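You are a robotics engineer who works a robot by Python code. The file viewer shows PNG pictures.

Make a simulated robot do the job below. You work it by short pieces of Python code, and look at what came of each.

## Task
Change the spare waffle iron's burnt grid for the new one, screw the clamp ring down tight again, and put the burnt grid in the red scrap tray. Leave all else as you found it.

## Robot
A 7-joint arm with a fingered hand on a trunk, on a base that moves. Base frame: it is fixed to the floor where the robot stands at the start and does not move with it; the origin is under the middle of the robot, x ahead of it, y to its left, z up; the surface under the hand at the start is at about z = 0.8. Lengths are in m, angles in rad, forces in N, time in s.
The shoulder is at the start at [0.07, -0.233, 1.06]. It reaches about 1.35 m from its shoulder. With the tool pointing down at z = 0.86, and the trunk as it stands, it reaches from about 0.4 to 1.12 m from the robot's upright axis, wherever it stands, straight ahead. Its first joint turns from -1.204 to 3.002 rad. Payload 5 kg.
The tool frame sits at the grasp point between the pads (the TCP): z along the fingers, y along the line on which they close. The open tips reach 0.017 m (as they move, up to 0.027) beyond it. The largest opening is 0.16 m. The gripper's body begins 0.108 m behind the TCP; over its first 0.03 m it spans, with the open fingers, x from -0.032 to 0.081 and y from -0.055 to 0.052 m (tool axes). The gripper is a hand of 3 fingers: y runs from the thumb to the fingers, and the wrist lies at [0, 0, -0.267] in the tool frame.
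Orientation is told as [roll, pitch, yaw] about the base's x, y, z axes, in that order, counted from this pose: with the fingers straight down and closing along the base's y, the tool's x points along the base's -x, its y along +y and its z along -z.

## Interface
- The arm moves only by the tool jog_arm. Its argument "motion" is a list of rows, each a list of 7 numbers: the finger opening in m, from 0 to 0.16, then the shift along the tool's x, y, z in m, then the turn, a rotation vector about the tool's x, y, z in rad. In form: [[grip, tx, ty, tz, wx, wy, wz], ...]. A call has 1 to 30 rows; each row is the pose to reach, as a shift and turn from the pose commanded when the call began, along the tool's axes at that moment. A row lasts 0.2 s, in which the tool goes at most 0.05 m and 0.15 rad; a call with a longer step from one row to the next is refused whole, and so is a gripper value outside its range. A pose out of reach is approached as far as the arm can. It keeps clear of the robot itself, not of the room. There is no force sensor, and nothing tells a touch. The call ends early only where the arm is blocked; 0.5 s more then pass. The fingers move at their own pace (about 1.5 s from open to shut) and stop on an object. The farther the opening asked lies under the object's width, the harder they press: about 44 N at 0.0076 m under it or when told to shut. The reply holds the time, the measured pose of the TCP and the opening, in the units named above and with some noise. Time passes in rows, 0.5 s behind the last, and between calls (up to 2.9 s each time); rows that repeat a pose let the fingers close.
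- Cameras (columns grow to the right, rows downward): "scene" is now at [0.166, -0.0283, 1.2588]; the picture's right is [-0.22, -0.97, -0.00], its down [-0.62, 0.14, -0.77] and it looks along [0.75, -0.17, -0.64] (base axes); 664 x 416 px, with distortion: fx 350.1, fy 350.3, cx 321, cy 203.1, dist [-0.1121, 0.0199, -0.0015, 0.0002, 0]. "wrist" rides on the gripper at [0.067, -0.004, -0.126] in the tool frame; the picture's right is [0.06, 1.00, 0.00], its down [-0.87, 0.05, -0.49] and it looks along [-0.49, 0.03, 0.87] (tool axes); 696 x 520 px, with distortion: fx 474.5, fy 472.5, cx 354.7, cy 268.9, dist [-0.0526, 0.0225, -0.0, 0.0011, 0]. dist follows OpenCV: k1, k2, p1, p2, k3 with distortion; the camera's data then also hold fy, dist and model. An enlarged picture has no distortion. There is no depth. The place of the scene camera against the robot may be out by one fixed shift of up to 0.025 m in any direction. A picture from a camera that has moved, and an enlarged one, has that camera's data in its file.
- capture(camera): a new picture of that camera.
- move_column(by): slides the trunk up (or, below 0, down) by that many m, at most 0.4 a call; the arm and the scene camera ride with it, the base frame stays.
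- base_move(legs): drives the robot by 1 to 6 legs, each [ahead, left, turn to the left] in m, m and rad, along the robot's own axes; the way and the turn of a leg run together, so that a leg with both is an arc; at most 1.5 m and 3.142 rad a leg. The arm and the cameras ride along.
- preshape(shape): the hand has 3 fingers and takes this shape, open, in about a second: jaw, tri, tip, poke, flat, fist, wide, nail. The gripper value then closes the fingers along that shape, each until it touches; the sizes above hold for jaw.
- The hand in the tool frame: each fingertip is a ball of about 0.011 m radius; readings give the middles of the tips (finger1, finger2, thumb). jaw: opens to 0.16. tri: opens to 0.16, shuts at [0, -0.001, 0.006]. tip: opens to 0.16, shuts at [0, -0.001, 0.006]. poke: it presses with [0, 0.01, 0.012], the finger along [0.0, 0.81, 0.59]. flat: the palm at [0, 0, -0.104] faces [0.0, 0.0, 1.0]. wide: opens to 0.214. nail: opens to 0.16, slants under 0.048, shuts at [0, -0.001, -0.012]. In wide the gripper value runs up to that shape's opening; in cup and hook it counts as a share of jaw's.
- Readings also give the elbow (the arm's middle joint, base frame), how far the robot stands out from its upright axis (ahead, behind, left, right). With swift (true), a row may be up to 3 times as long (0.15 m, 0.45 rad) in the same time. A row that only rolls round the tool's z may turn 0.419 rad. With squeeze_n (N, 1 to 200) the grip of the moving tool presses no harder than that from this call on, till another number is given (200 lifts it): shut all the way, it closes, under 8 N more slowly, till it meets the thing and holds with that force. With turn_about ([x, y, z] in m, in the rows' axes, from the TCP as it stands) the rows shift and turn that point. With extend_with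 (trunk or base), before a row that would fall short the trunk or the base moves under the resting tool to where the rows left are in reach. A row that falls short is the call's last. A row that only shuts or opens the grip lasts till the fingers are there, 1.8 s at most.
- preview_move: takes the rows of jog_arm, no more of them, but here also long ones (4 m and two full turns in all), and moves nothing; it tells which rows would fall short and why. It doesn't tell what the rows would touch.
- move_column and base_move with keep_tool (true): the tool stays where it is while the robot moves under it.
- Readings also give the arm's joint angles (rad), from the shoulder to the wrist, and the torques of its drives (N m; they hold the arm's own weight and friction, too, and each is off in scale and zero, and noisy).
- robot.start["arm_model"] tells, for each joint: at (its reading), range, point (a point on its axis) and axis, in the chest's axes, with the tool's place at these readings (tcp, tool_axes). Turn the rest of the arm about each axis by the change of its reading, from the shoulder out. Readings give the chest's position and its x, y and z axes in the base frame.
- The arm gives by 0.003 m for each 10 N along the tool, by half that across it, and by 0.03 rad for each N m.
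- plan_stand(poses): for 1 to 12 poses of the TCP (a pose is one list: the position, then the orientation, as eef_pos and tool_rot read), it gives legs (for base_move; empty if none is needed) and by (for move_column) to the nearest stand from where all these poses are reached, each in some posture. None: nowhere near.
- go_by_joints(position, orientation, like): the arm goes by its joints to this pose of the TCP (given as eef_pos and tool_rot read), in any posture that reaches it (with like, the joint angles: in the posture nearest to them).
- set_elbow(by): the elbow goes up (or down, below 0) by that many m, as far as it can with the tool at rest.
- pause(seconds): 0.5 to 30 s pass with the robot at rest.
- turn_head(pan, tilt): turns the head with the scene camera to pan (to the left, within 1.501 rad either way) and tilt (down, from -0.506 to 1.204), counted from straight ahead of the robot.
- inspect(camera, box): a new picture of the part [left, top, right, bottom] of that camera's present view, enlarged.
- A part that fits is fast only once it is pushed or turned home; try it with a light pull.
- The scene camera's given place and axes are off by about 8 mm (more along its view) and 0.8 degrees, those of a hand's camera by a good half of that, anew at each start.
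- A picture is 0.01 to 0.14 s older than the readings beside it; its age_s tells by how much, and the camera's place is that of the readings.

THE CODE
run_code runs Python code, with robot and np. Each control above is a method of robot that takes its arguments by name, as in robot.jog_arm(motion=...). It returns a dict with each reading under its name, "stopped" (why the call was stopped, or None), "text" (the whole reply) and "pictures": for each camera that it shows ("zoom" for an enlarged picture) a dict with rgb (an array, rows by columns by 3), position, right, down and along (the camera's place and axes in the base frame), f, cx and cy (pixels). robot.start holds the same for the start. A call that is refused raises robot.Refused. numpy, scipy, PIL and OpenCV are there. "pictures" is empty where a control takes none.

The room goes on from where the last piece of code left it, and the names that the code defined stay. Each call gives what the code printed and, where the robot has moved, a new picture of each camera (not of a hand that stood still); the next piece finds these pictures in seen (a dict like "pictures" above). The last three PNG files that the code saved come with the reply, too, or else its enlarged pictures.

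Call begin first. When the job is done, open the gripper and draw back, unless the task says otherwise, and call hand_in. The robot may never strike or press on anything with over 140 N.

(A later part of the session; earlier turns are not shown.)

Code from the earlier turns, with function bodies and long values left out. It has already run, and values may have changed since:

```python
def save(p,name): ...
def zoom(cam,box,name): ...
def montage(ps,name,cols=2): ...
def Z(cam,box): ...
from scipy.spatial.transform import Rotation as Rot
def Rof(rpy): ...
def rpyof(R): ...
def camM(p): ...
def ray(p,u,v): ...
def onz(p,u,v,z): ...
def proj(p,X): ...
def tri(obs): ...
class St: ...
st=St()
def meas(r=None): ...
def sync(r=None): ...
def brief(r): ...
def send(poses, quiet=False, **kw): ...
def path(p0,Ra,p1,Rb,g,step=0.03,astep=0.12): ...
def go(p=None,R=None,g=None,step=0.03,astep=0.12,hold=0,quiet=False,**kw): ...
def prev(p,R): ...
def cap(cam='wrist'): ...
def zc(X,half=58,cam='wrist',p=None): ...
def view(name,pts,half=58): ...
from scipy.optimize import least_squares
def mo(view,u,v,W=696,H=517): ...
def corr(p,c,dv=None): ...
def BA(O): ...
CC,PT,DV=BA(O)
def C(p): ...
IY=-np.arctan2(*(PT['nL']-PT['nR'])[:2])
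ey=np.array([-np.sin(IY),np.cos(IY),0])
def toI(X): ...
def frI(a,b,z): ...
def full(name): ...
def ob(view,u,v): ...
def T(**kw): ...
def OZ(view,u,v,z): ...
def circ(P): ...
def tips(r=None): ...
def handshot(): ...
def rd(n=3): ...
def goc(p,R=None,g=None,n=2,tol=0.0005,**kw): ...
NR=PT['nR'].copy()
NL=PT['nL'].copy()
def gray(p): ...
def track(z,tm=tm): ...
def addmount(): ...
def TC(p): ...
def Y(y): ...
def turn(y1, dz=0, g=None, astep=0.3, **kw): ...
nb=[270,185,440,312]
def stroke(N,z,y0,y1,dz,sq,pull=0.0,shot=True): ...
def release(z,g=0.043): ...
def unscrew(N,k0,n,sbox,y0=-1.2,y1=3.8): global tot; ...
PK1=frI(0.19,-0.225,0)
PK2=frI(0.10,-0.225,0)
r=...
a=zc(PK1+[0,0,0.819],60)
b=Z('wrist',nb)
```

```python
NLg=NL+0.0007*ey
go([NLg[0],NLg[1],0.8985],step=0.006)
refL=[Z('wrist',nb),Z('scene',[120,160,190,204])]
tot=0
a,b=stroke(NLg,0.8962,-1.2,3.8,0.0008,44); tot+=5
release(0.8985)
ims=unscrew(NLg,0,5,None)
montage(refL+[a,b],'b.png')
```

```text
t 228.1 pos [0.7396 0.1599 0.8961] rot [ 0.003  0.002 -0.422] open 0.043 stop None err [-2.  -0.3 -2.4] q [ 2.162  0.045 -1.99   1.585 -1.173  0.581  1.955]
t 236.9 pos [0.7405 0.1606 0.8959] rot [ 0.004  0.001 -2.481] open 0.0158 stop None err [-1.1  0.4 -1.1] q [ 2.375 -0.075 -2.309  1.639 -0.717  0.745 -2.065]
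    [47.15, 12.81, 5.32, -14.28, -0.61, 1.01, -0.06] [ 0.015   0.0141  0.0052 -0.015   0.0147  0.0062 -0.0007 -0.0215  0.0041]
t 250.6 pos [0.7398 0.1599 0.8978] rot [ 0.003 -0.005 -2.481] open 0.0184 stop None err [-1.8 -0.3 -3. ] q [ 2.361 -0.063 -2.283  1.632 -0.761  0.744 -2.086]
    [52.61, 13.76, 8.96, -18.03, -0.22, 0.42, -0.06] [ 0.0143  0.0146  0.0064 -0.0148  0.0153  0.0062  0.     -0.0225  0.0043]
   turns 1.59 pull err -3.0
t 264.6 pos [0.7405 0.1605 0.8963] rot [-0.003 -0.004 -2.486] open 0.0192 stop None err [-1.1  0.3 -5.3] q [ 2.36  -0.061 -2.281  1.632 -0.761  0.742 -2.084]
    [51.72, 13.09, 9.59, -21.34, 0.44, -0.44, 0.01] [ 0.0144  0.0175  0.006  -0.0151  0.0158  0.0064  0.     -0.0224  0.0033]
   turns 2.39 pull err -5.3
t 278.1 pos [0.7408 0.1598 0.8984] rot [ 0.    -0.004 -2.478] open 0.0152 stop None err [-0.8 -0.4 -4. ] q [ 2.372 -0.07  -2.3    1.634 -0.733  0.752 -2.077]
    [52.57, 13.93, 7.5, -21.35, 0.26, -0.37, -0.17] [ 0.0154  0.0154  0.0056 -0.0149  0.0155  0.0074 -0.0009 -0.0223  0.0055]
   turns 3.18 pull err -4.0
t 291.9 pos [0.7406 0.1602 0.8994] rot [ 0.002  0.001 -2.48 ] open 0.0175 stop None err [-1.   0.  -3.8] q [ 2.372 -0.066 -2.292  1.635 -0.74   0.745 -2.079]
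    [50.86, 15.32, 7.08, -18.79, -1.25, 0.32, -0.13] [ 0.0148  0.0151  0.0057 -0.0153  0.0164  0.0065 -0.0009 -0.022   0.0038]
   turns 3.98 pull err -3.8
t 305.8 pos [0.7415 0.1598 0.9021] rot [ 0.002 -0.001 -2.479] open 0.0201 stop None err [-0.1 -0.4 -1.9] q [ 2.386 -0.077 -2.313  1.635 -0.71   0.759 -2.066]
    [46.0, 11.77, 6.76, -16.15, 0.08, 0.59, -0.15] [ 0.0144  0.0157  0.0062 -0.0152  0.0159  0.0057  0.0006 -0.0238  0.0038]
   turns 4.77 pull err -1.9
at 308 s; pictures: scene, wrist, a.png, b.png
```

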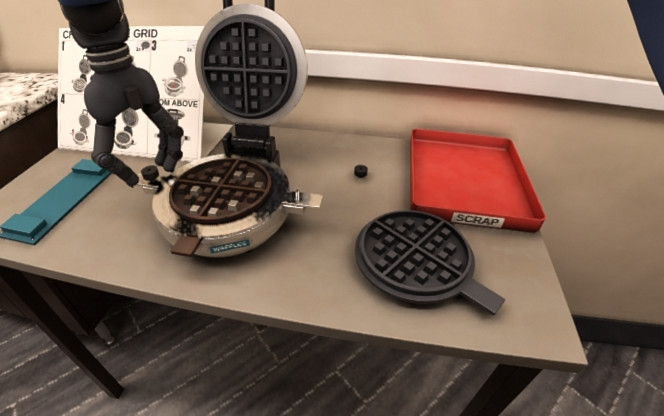

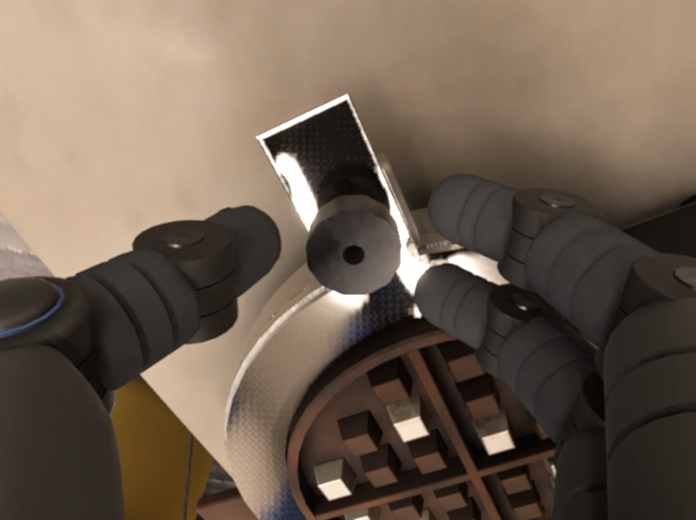

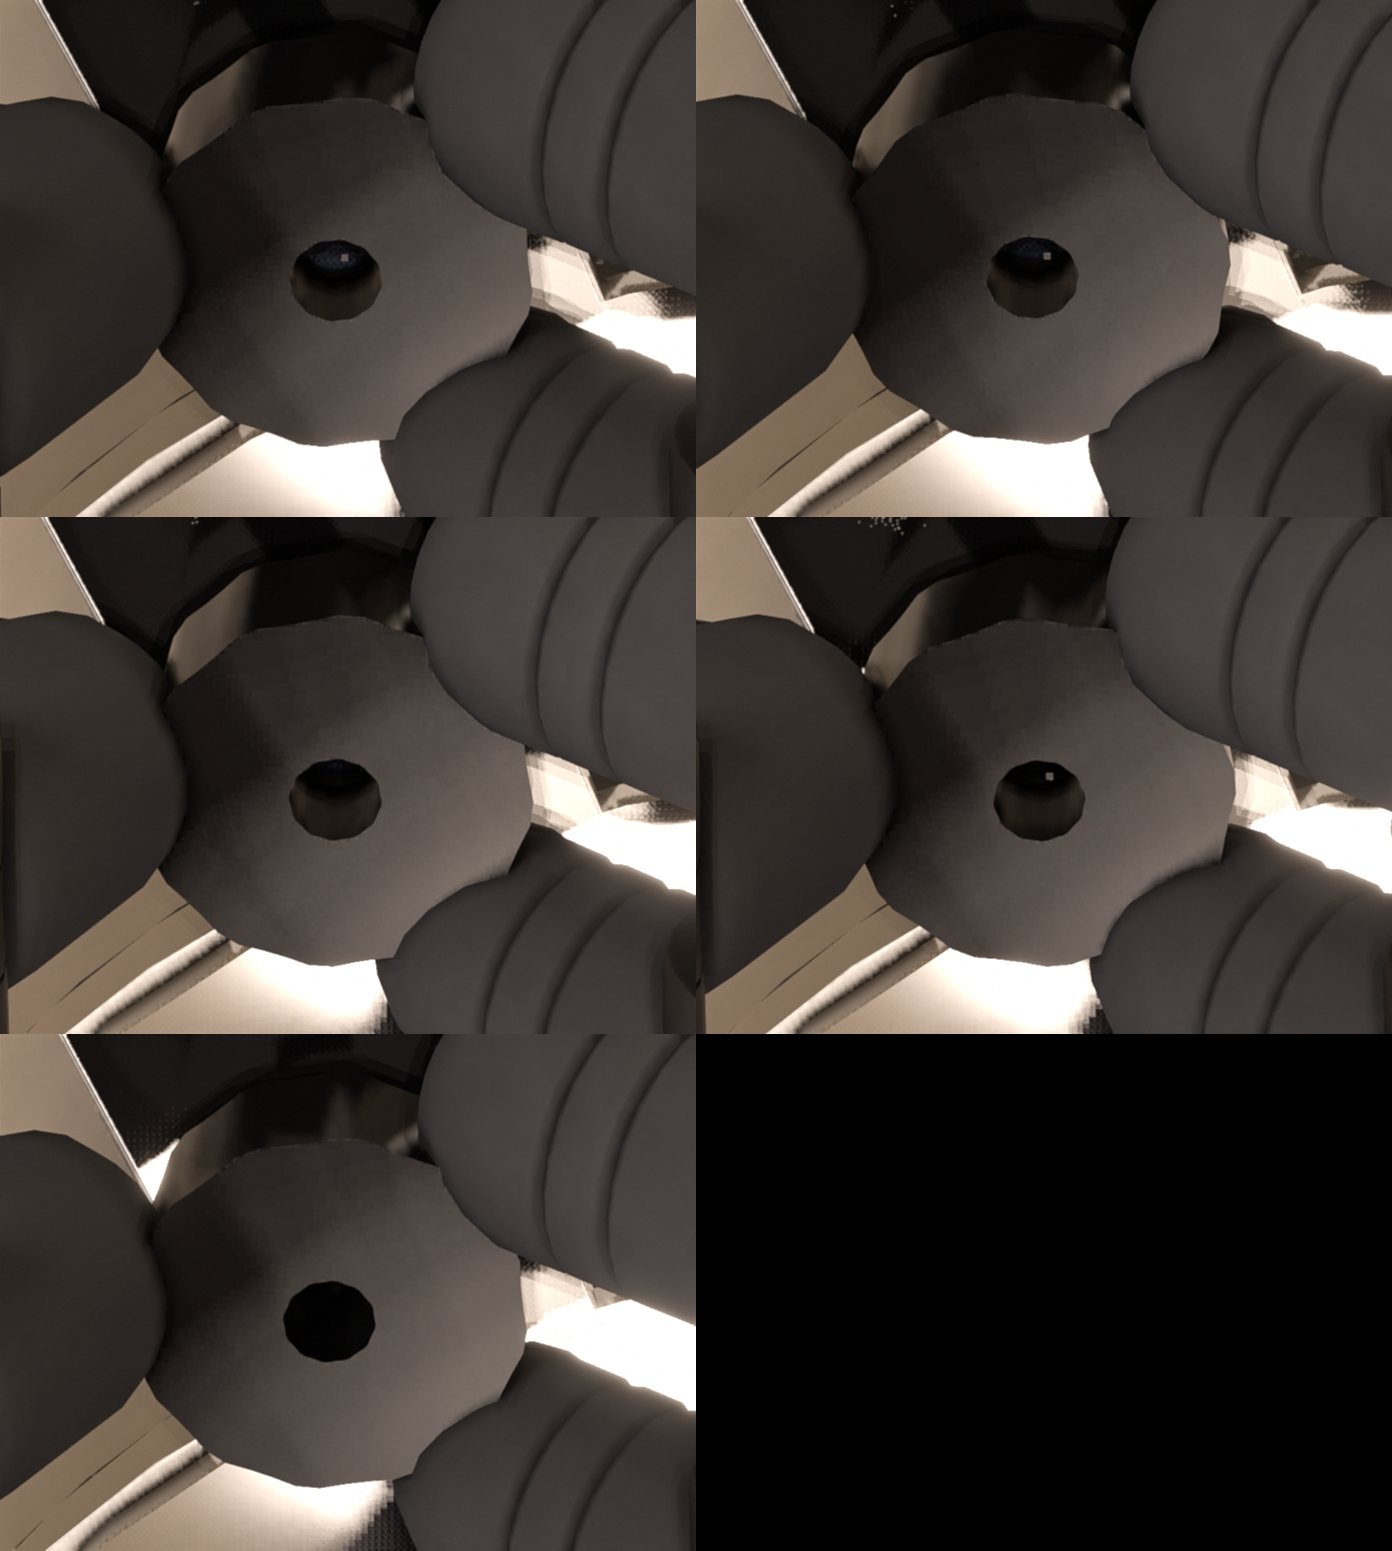

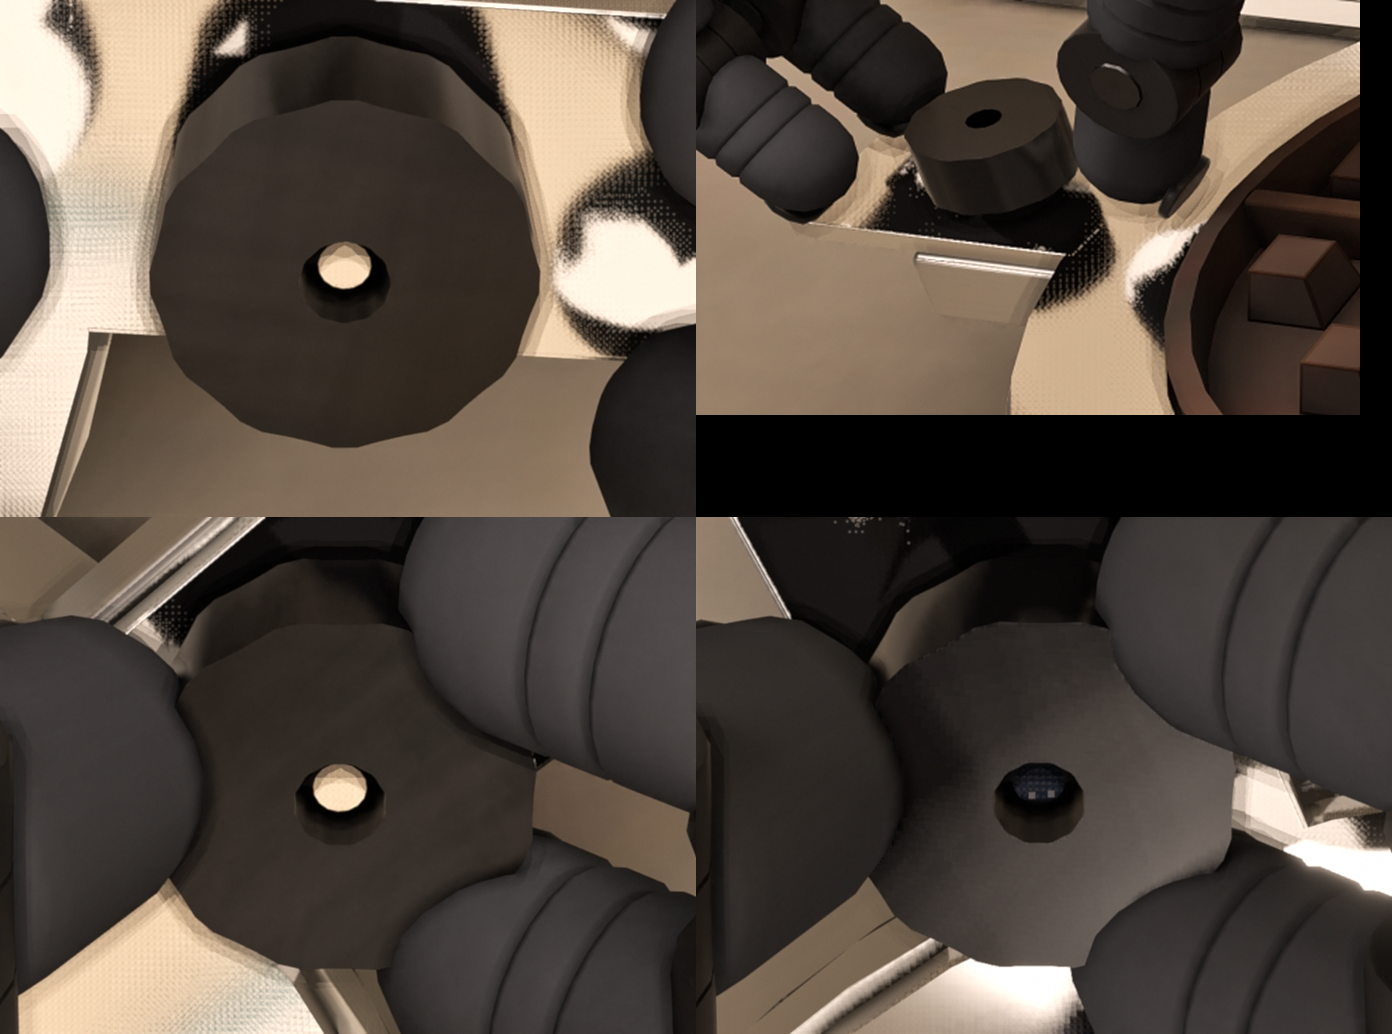

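```python
turn(-1.2,astep=0.35); go([NLg[0],NLg[1],0.9005],quiet=True); a=Z('wrist',nb); s=Z('scene',[120,160,190,204])
go(g=0.0,squeeze_n=20,quiet=True); r=turn(0.8,astep=0.25,dz=0.003); brief(r); print(r['joint torques'])
r=go(st.p+[0,0,0.004],step=0.002); print(r['joint torques'])
if r['eef_pos'][2]-st.p[2]>-0.003:
    r=go(st.p+[0,0,0.028],step=0.004); turn(IY,astep=0.3)
montage([a,s,Z('wrist',nb),Z('scene',[105,135,195,200])],'a.png')
```

```text
t 316.5 pos [0.7411 0.1592 0.9028] rot [0.001 0.002 0.804] open 0.0168 stop None err [-0.5 -1.  -0.7] q [ 2.316 -0.028 -2.206  1.614 -0.881  0.716  0.85 ]
[47.55, 11.18, 5.65, -15.4, -1.02, 0.04, -0.06]
t 317.2 pos [0.7405 0.16   0.9073] rot [0.002 0.    0.8  ] open 0.0168 stop None err [-1.1 -0.2 -0.2] q [ 2.32  -0.026 -2.203  1.614 -0.885  0.719  0.853]
[46.86, 11.51, 6.04, -14.94, -0.97, 0.04, -0.22]
t 319.1 pos [0.7406 0.16   0.9353] rot [0.004 0.    0.8  ] open 0.0168 stop None err [-1.  -0.2 -0.2] q [ 2.356 -0.026 -2.201  1.604 -0.89   0.763  0.845]
at 321 s; pictures: scene, wrist, a.png
```

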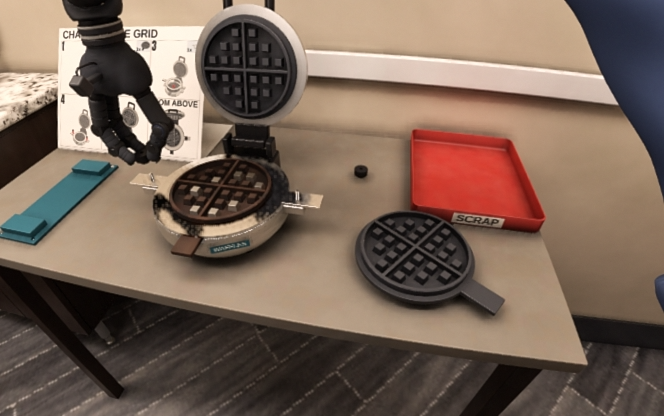

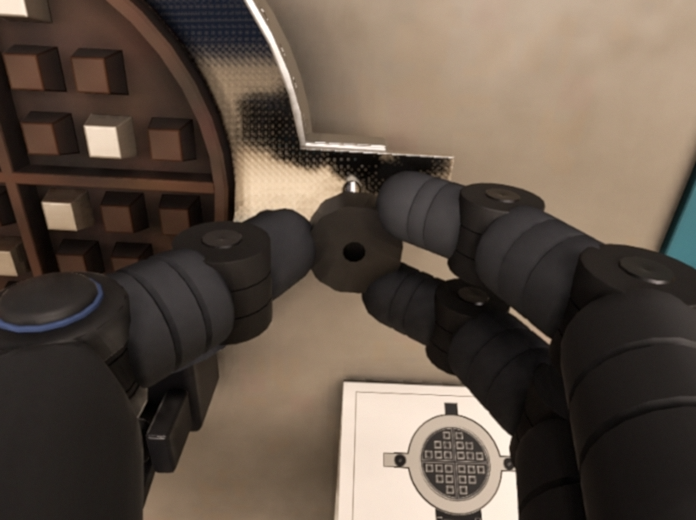

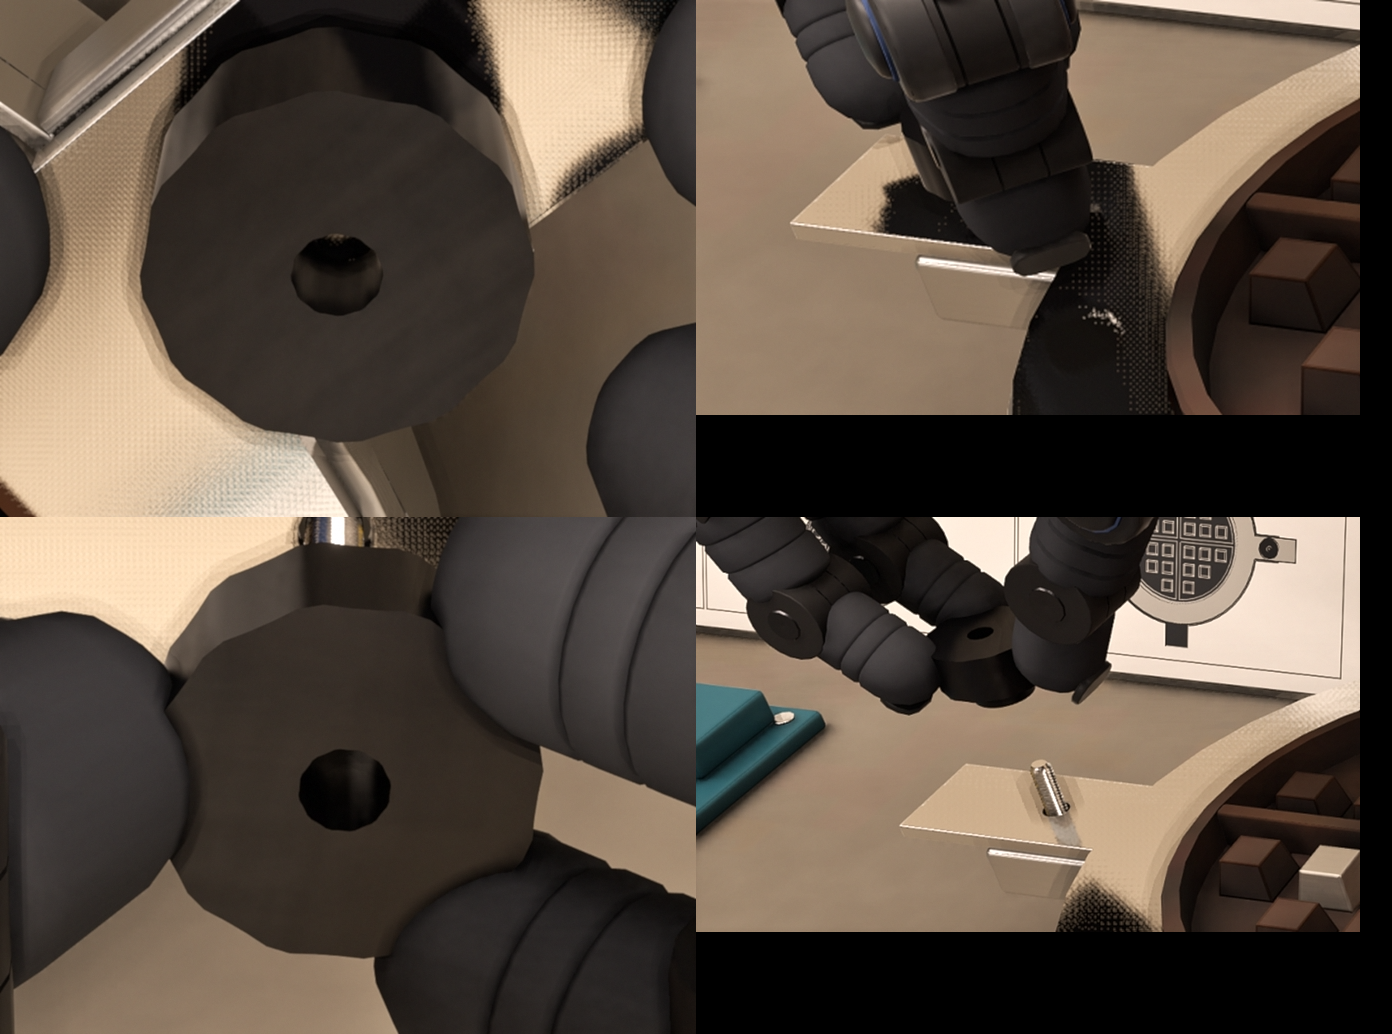

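```python
go([NL[0],NL[1],0.96],quiet=True); go(frI(0.0,-0.225,0.96),quiet=True); go(PK2+[0,0,0.96],quiet=True)
go(PK2+[0,0,0.835],step=0.02)
for zz in [0.828,0.824,0.822,0.821,0.820,0.819]:
    r=go(PK2+[0,0,zz],quiet=True,hold=1); print(zz,np.array(r['eef_pos']),np.array(r['joint torques']),tips()[:,2])
go(PK2+[0,0,0.8205],quiet=True); go(g=0.045,quiet=True); go(PK2+[0,0,0.86],step=0.01,quiet=True)
go(PK2+[0,0,0.94],quiet=True)
go(frI(0,-0.17,0.94),quiet=True); turn(IY+np.pi/2); 
zs=view('K',[frI(0,-0.145,0.875)],80)
zs+= [Z('scene',[272,180,332,218])]
montage(zs,'a.png')
```

```text
t 327.5 pos [ 0.681  -0.2117  0.8331] rot [ 0.001  0.001 -0.427] open 0.0173 stop None err [-1.8 -1.1 -1.9] q [ 2.251  0.646 -2.213  2.047 -1.157  0.379  1.731]
0.828 [ 0.6816 -0.211   0.8265] [43.28 -6.81 11.17 -7.34 -0.71 -0.1  -0.3 ] [0.0049 0.0059 0.0058]
0.824 [ 0.6803 -0.2094  0.8237] [43.5  -6.04 11.64 -7.34 -0.84  0.08 -0.07] [0.0049 0.0059 0.0058]
0.822 [ 0.682  -0.2106  0.8214] [43.28 -7.88 11.38 -5.72 -0.99 -0.28 -0.07] [0.0049 0.0059 0.0058]
0.821 [ 0.6811 -0.2105  0.8208] [41.81 -6.05  9.1  -7.23 -0.78 -0.1  -0.22] [0.0049 0.0059 0.0058]
0.82 [ 0.682  -0.2121  0.8201] [40.51 -7.16  9.75 -7.35 -0.37 -0.28 -0.13] [0.0049 0.0059 0.0058]
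0.819 [ 0.682  -0.2119  0.8199] [38.47 -9.09  9.85 -7.16 -0.35 -0.28 -0.22] [0.0049 0.0059 0.0058]
at 339 s; pictures: scene, wrist, a.png
```

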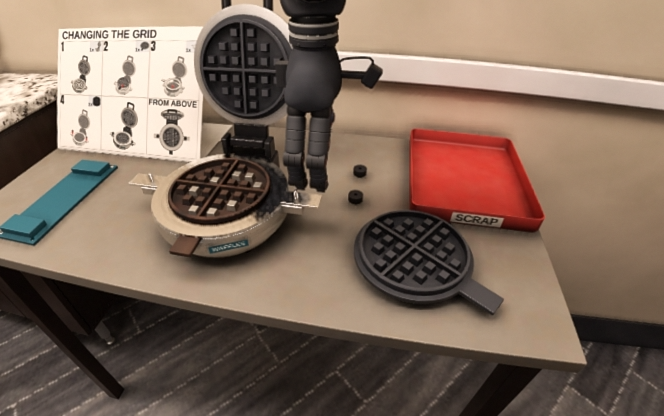

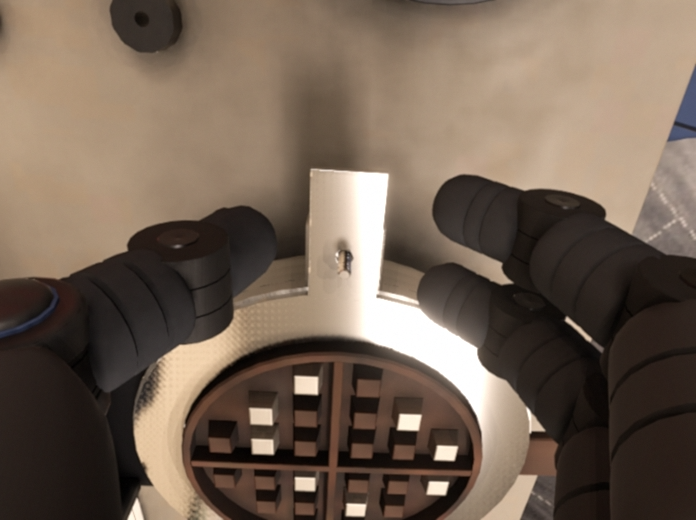

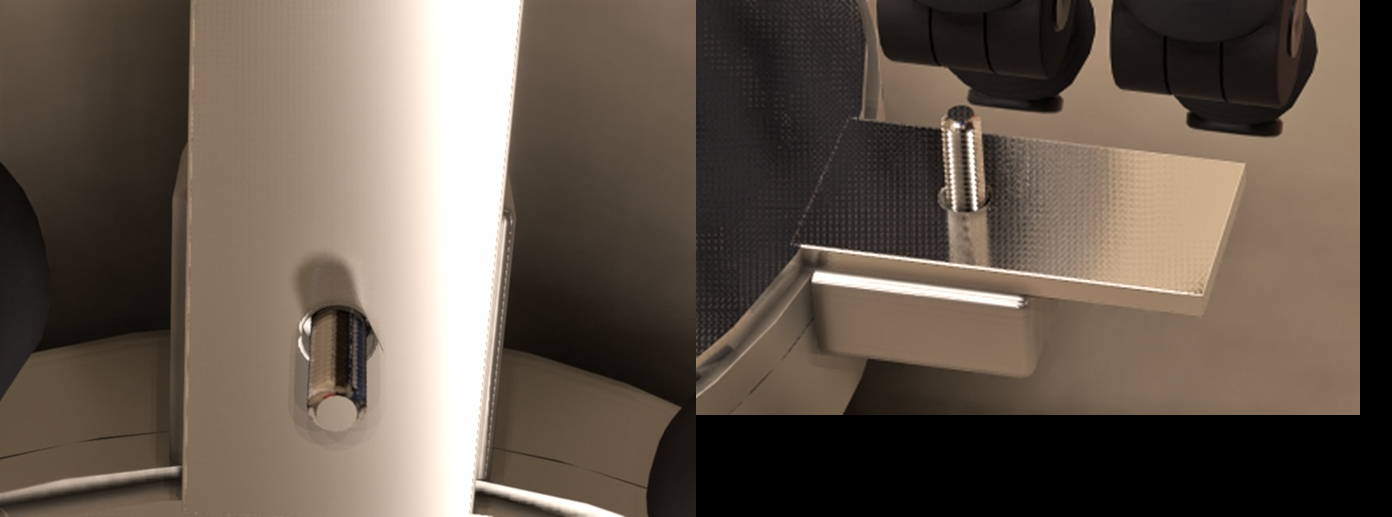

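```python
def Ry(a): return Rot.from_rotvec([0,a,0]).as_matrix()
def Rx(a): return Rot.from_rotvec([a,0,0]).as_matrix()
Rg=Y(IY+np.pi/2)@Ry(0.05)
go(frI(0,-0.157,0.91),Rg,g=0.052,hold=1)
go(frI(0,-0.157,0.879),Rg,step=0.008,hold=2)
print(tips())
eb=[200,150,510,382]
a=Z('wrist',eb); b=Z('scene',[262,170,342,220])
print(proj(C(a),[frI(0,-0.136,0.8755),frI(0,-0.136,0.8915),frI(0.016,-0.176,0.8755),frI(-0.016,-0.176,0.8755)]))
montage([a,b],'a.png')
```

```text
t 339.5 pos [ 0.619  -0.1096  0.9095] rot [0.    0.05  1.144] open 0.0513 stop None err [-0.9 -2.3 -0.5] q [ 2.396  0.464 -2.162  2.121 -1.1    0.548  0.407]
t 340.9 pos [ 0.6194 -0.1074  0.8769] rot [0.    0.05  1.144] open 0.0514 stop None err [-0.5 -0.1 -2.1] q [ 2.356  0.459 -2.18   2.136 -1.075  0.492  0.424]
[[ 0.0149  0.0363  0.0072]
 [-0.0149  0.0373  0.0065]
 [ 0.0005 -0.0385  0.0048]]
[[327.6575 383.0785]
 [326.3766 448.7014]
 [220.8358 117.0862]
 [466.1765 131.0428]]
at 341 s; pictures: scene, wrist, a.png
```

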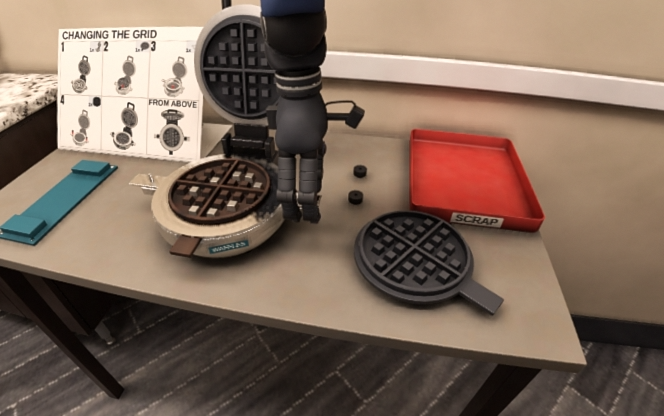

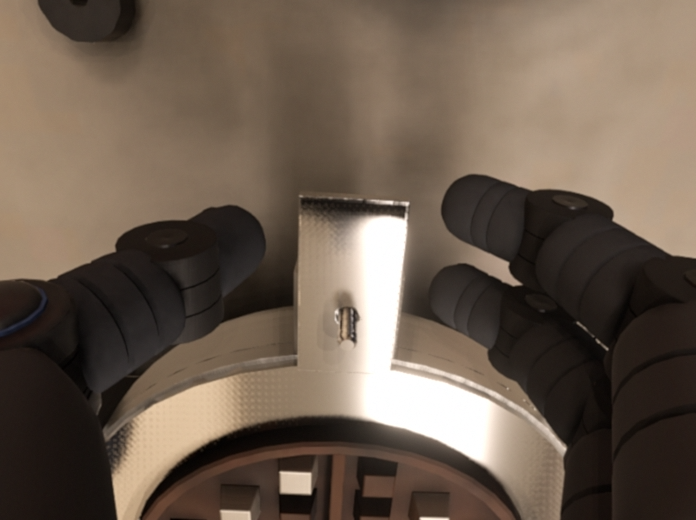

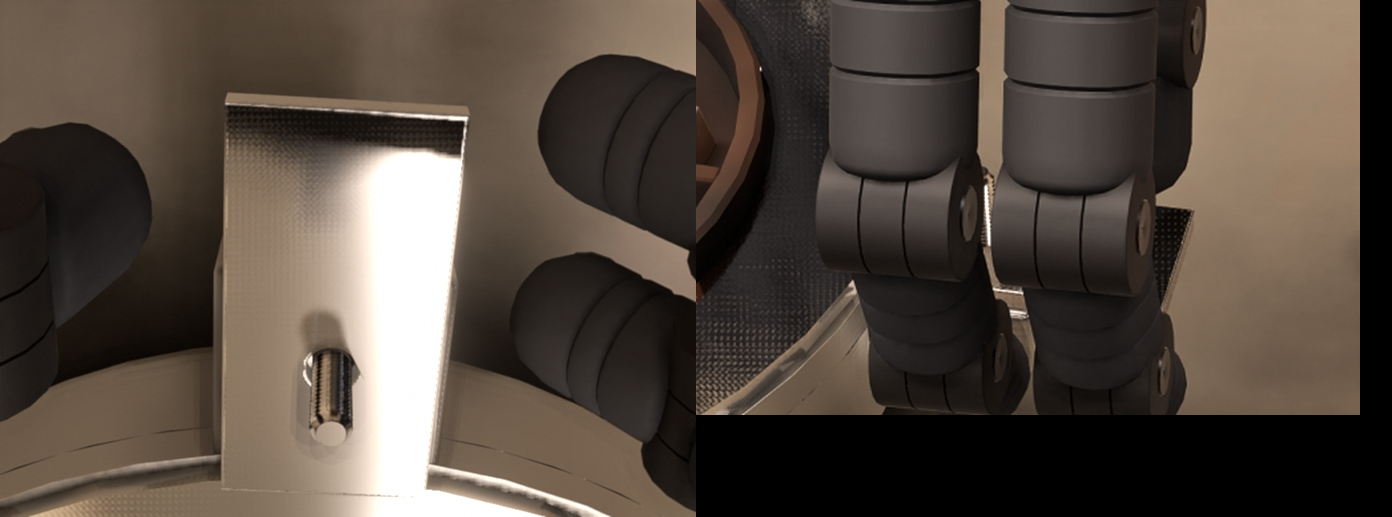

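```python
pt=TC(a)
W=np.array([frI(0.016,-0.176,0.8755),frI(-0.016,-0.176,0.8755),frI(0,-0.136,0.8755),frI(0,-0.136,0.8915)])
uv=np.array([(226,106),(468,121),(333,371),(330,433)])
def toolpos(pt,W,uv,R):
    f=lambda t:(proj(pt,(W-t)@R)-uv).ravel()
    s=least_squares(f,st.p.copy(),x_scale=0.001); return s.x,s.fun.round(1)
t,res=toolpos(pt,W,uv,meas()[1]); print(toI(t),res,toI(meas()[0]))
for k,(u,v) in enumerate(uv[:2]): print(toI(onz(C(a),u,v,0.8755)))
print([toI(PT[k]) for k in ['RFo','RBo','LFo','LBo']])
```

```text
[ 0.0005 -0.16    0.8794] [ 0.7  0.5  0.3 -0.5 -1.7 -0.7  0.4  0.6] [-0.0005 -0.1573  0.8769]
[ 0.0153 -0.1776  0.8755]
[-0.0161 -0.1774  0.8755]
[array([-0.0158, -0.1757,  0.8755]), array([ 0.0157, -0.1759,  0.8757]), array([-0.0159,  0.1758,  0.8752]), array([0.0157, 0.176 , 0.8753])]
at 341 s; pictures: none, as the robot has not moved
```

```python
go(frI(0,-0.155,0.880),hold=1)
go(g=0.04,quiet=True)
r=go(g=0.0,squeeze_n=200); r=robot.pause(seconds=0.5); st.last=r; print(tips(),r['joint torques'])
lb=[120,160,190,204]
ims=[Z('wrist',eb)]; sc=[Z('scene',[120,150,330,265])]
for dz in [0.004,0.004,0.004]:
    r=go(st.p+[0,0,dz],step=0.002,hold=1); print(tips().ravel(),r['joint torques'])
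    ims.append(Z('wrist',eb)); sc.append(Z('scene',[120,150,330,265]))
montage(ims,'a.png'); montage(sc,'b.png')
```

```text
t 341.4 pos [ 0.6208 -0.1072  0.8778] rot [0.    0.05  1.144] open 0.0514 stop None err [ 0.  -1.7 -2.2] q [ 2.356  0.457 -2.178  2.133 -1.075  0.494  0.424]
t 343.5 pos [ 0.6205 -0.1071  0.8775] rot [0.005 0.049 1.145] open 0.028 stop None err [-0.3 -1.6 -2.5] q [ 2.354  0.457 -2.178  2.133 -1.075  0.496  0.422]
[[ 0.0152  0.0226  0.0049]
 [-0.015   0.0245  0.0059]
 [-0.0001 -0.0223  0.0026]] [41.87, -2.15, 9.17, -12.78, -1.15, -0.93, -0.29]
t 345.1 pos [ 0.6156 -0.1054  0.8843] rot [0.01  0.044 1.153] open 0.0154 stop None err [-5.2  0.1  0.3] q [ 2.36   0.461 -2.173  2.133 -1.075  0.51   0.417]
[ 0.015   0.0073  0.0009 -0.015   0.015   0.0027 -0.001   0.0043 -0.0084] [41.55, 1.14, 5.26, -20.79, -3.39, -4.04, 0.25]
t 347.6 pos [ 0.6141 -0.1054  0.8869] rot [0.013 0.047 1.152] open 0.0045 stop None err [-6.7  0.1 -1.1] q [ 2.363  0.459 -2.169  2.131 -1.079  0.517  0.415]
[ 0.015   0.0074  0.0032 -0.0149  0.0129  0.0057 -0.0004  0.0059 -0.0069] [43.97, 0.08, 6.07, -26.41, -3.14, -4.4, 0.12]
t 348.7 pos [ 0.6154 -0.1053  0.889 ] rot [0.013 0.043 1.147] open 0.0002 stop None err [-5.4  0.2 -3. ] q [ 2.367  0.466 -2.166  2.133 -1.079  0.518  0.419]
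[ 0.0154  0.0077  0.0051 -0.0157  0.0094  0.0047 -0.0001  0.0065 -0.0041] [44.81, 0.4, 6.82, -20.67, -3.81, -3.56, -0.09]
at 349 s; pictures: scene, wrist, a.png, b.png
```

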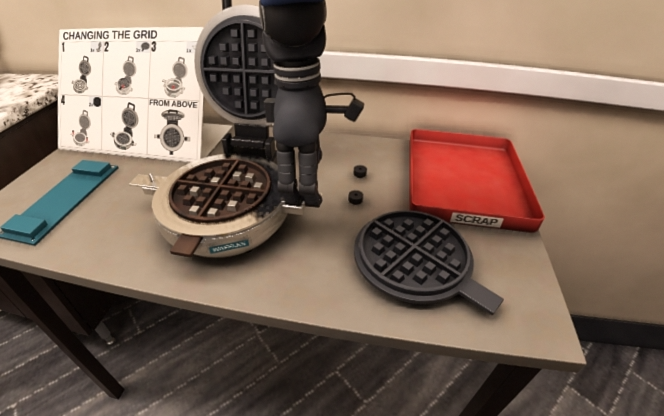

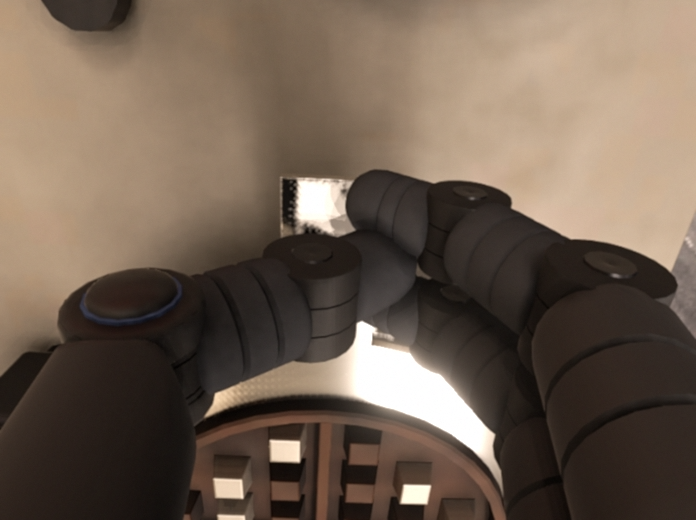

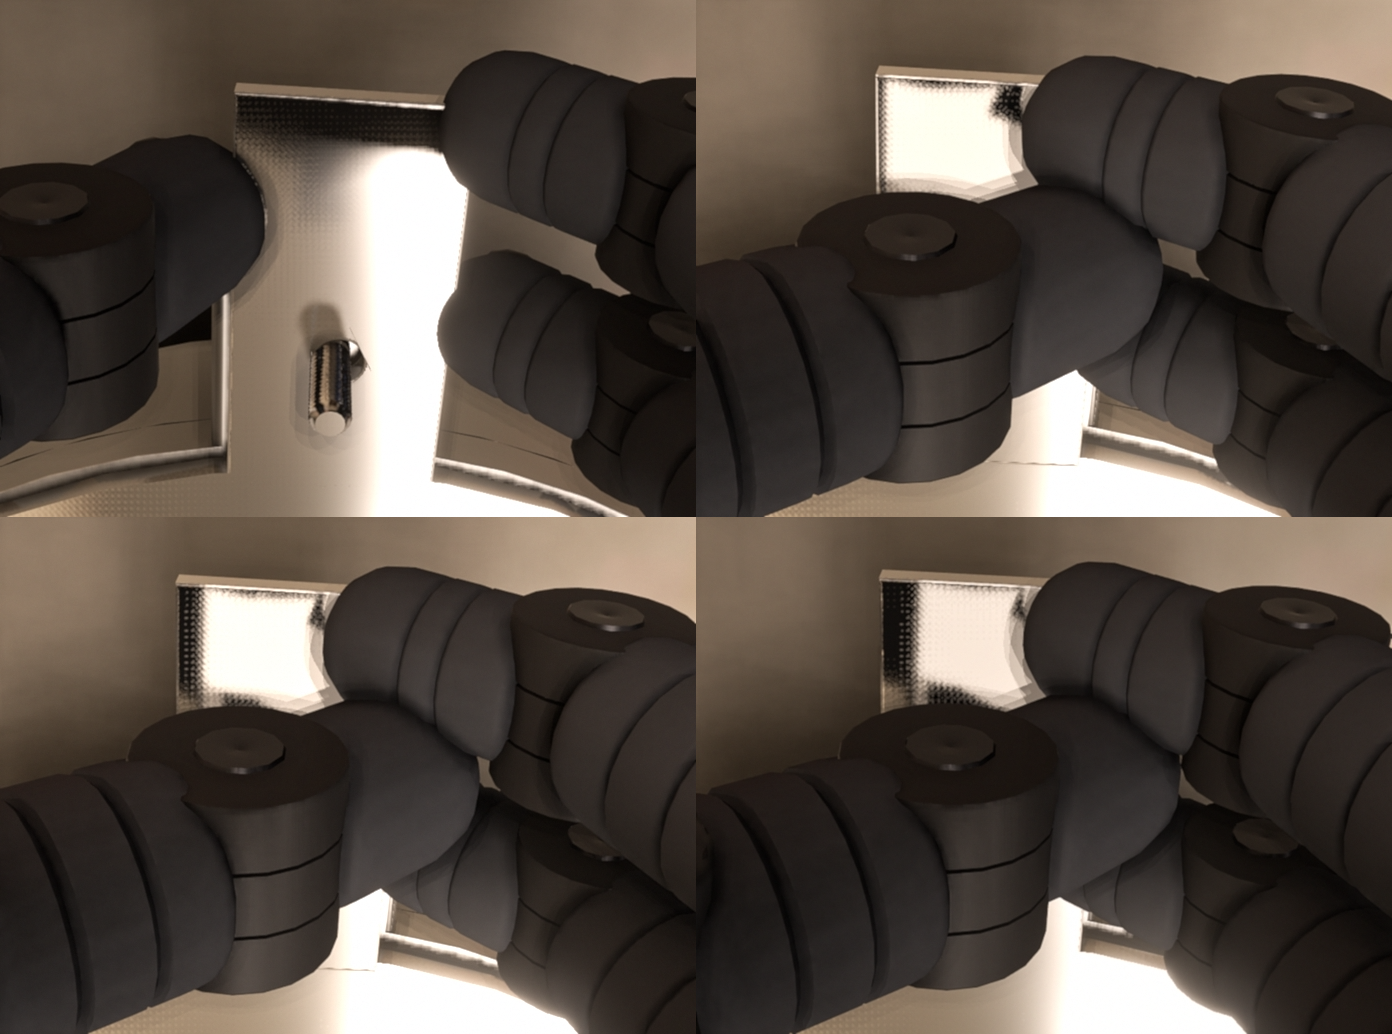

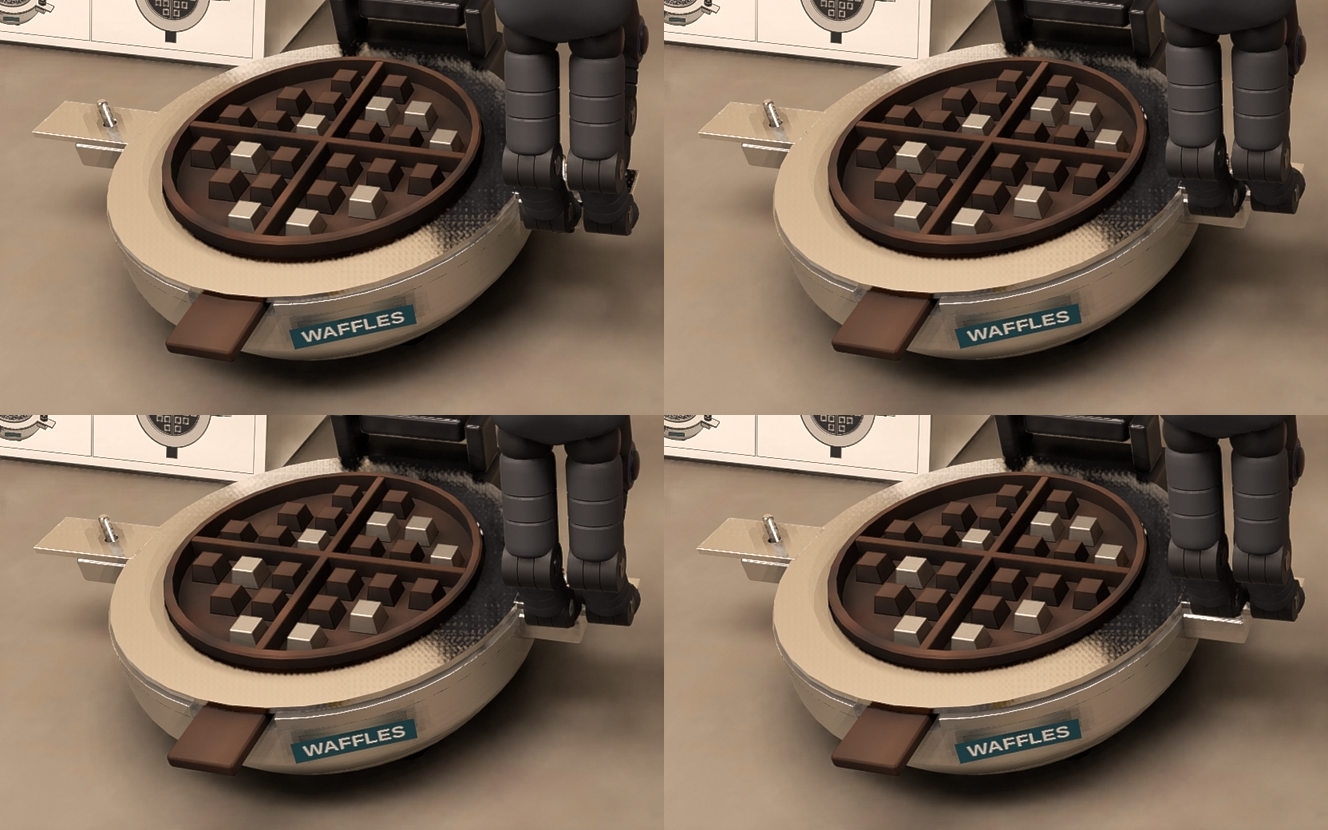

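```python
r=go(st.p+[0,0,0.002],g=0.02,hold=3); print(tips().ravel(),r['joint torques'])
r=go(g=0.052); print(tips().ravel(),r['joint torques'])
a=Z('wrist',eb); montage([a,Z('scene',[120,150,330,265])],'a.png')
print(proj(C(a),[frI(0,-0.136,0.8755),frI(0,-0.136,0.8915),frI(0.016,-0.176,0.8755),frI(-0.016,-0.176,0.8755)]))
```

```text
t 349.9 pos [ 0.6187 -0.1063  0.8942] rot [0.002 0.049 1.143] open 0.0204 stop None err [-2.1 -0.8  0.2] q [ 2.374  0.459 -2.166  2.124 -1.089  0.52   0.417]
[ 0.0151  0.021   0.0054 -0.0151  0.0213  0.006  -0.0002 -0.022   0.0055] [41.22, -3.44, 9.59, -9.34, -1.12, 0.0, -0.26]
t 350.7 pos [ 0.6186 -0.1062  0.8942] rot [0.002 0.049 1.143] open 0.0515 stop None err [-2.2 -0.7  0.2] q [ 2.374  0.459 -2.166  2.124 -1.089  0.52   0.417]
[ 0.015   0.0368  0.0062 -0.0141  0.0373  0.0067  0.0002 -0.0378  0.0051] [39.29, -2.93, 6.98, -10.9, -0.94, 0.01, -0.23]
[[328.0565 301.4063]
 [327.1048 354.0807]
 [230.1927  47.4348]
 [455.2659  60.721 ]]
at 351 s; pictures: scene, wrist, a.png
```

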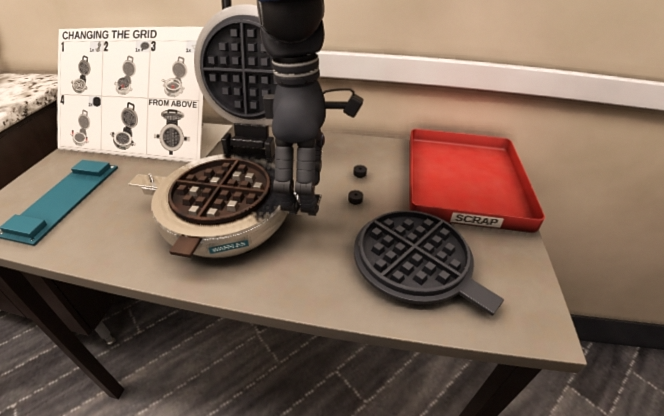

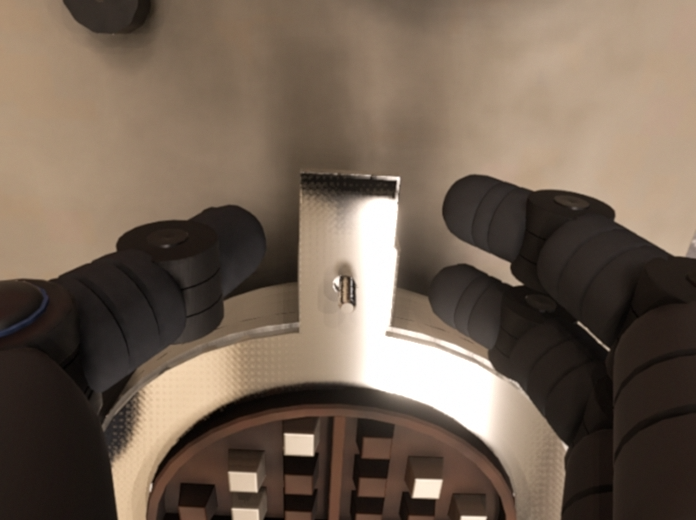

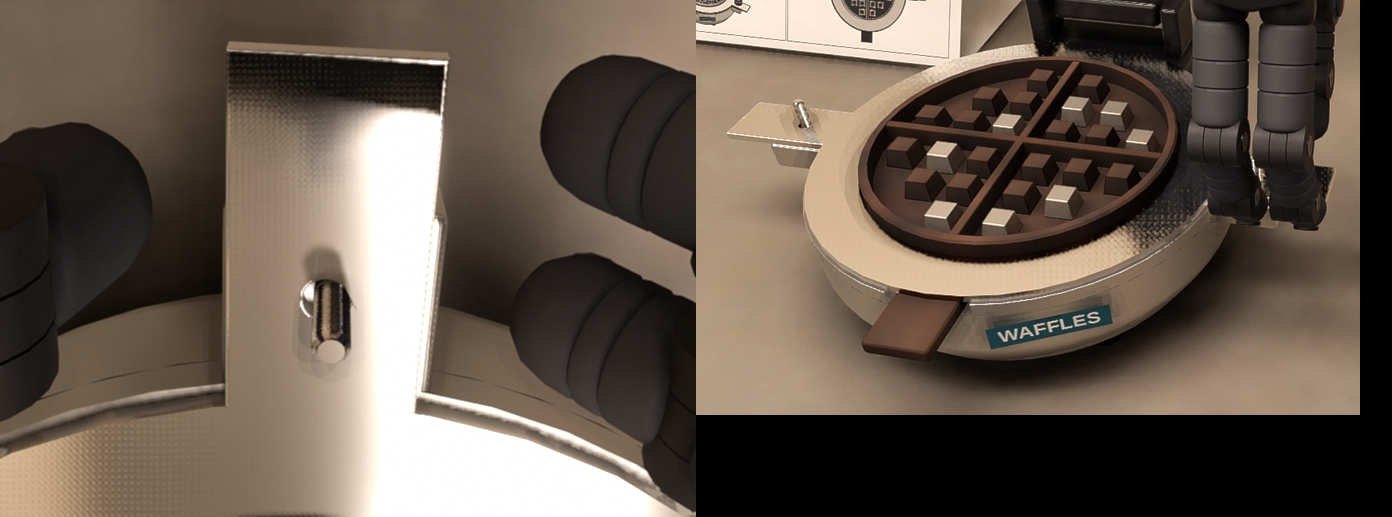

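```python
Rg=Y(IY+np.pi/2)@Ry(0.07)@Rx(-0.04)
go(frI(0.0005,-0.155,0.889),Rg,g=0.048,quiet=True)
r=go(frI(0.0005,-0.155,0.878),step=0.004,hold=2); print(toI(r['eef_pos']))
a=Z('wrist',eb)
r=go(g=0.0,squeeze_n=8); print(toI(r['eef_pos']),tips().ravel(),r['joint torques'])
r=robot.pause(seconds=0.5); st.last=r; print(r['opening'],tips().ravel())
ims=[a,Z('wrist',eb)]
for dz in [0.003,0.003]:
    r=go(st.p+[0,0,dz],step=0.002,hold=1); print(tips().ravel(),r['joint torques'])
    ims.append(Z('wrist',eb))
    if r['opening']<0.022: break
montage(ims,'a.png'); save(Z('scene',[120,150,330,265]),'b.png')
```

```text
t 352.5 pos [ 0.6188 -0.1054  0.8771] rot [0.04  0.067 1.145] open 0.047 stop None err [-2.4  0.3 -0.9] q [ 2.346  0.445 -2.182  2.107 -1.08   0.539  0.407]
[-0.0018 -0.1557  0.8771]
t 354.1 pos [ 0.6189 -0.1054  0.8767] rot [0.04  0.069 1.145] open 0.0287 stop None err [-2.3  0.3 -1.3] q [ 2.346  0.445 -2.182  2.107 -1.08   0.539  0.407]
[-0.0017 -0.1557  0.8767] [ 0.0147  0.0211  0.0067 -0.0151  0.0251  0.0069 -0.0005 -0.0282  0.0055] [42.84, -2.21, 9.3, -11.3, -0.87, 0.14, -0.39]
0.0281 [ 0.0147  0.0211  0.0067 -0.0151  0.0251  0.0069 -0.0005 -0.0282  0.0055]
t 355.3 pos [ 0.6196 -0.1038  0.8776] rot [0.041 0.07  1.147] open 0.0278 stop None err [-1.6  1.9 -3.4] q [ 2.346  0.447 -2.182  2.105 -1.082  0.541  0.405]
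[ 0.0153  0.0228  0.0065 -0.0151  0.0251  0.0069  0.0002 -0.0268  0.0057] [44.09, -1.03, 8.56, -11.94, -1.59, -0.3, -0.01]
t 356.4 pos [ 0.6201 -0.1063  0.8834] rot [0.04  0.069 1.144] open 0.0275 stop None err [-1.1 -0.6 -0.6] q [ 2.353  0.449 -2.178  2.101 -1.087  0.55   0.398]
[ 0.0153  0.0228  0.0065 -0.0147  0.0227  0.0055  0.0002 -0.0265  0.0049] [41.28, -0.63, 8.36, -10.15, -1.73, -0.12, -0.13]
at 356 s; pictures: scene, wrist, a.png, b.png
```

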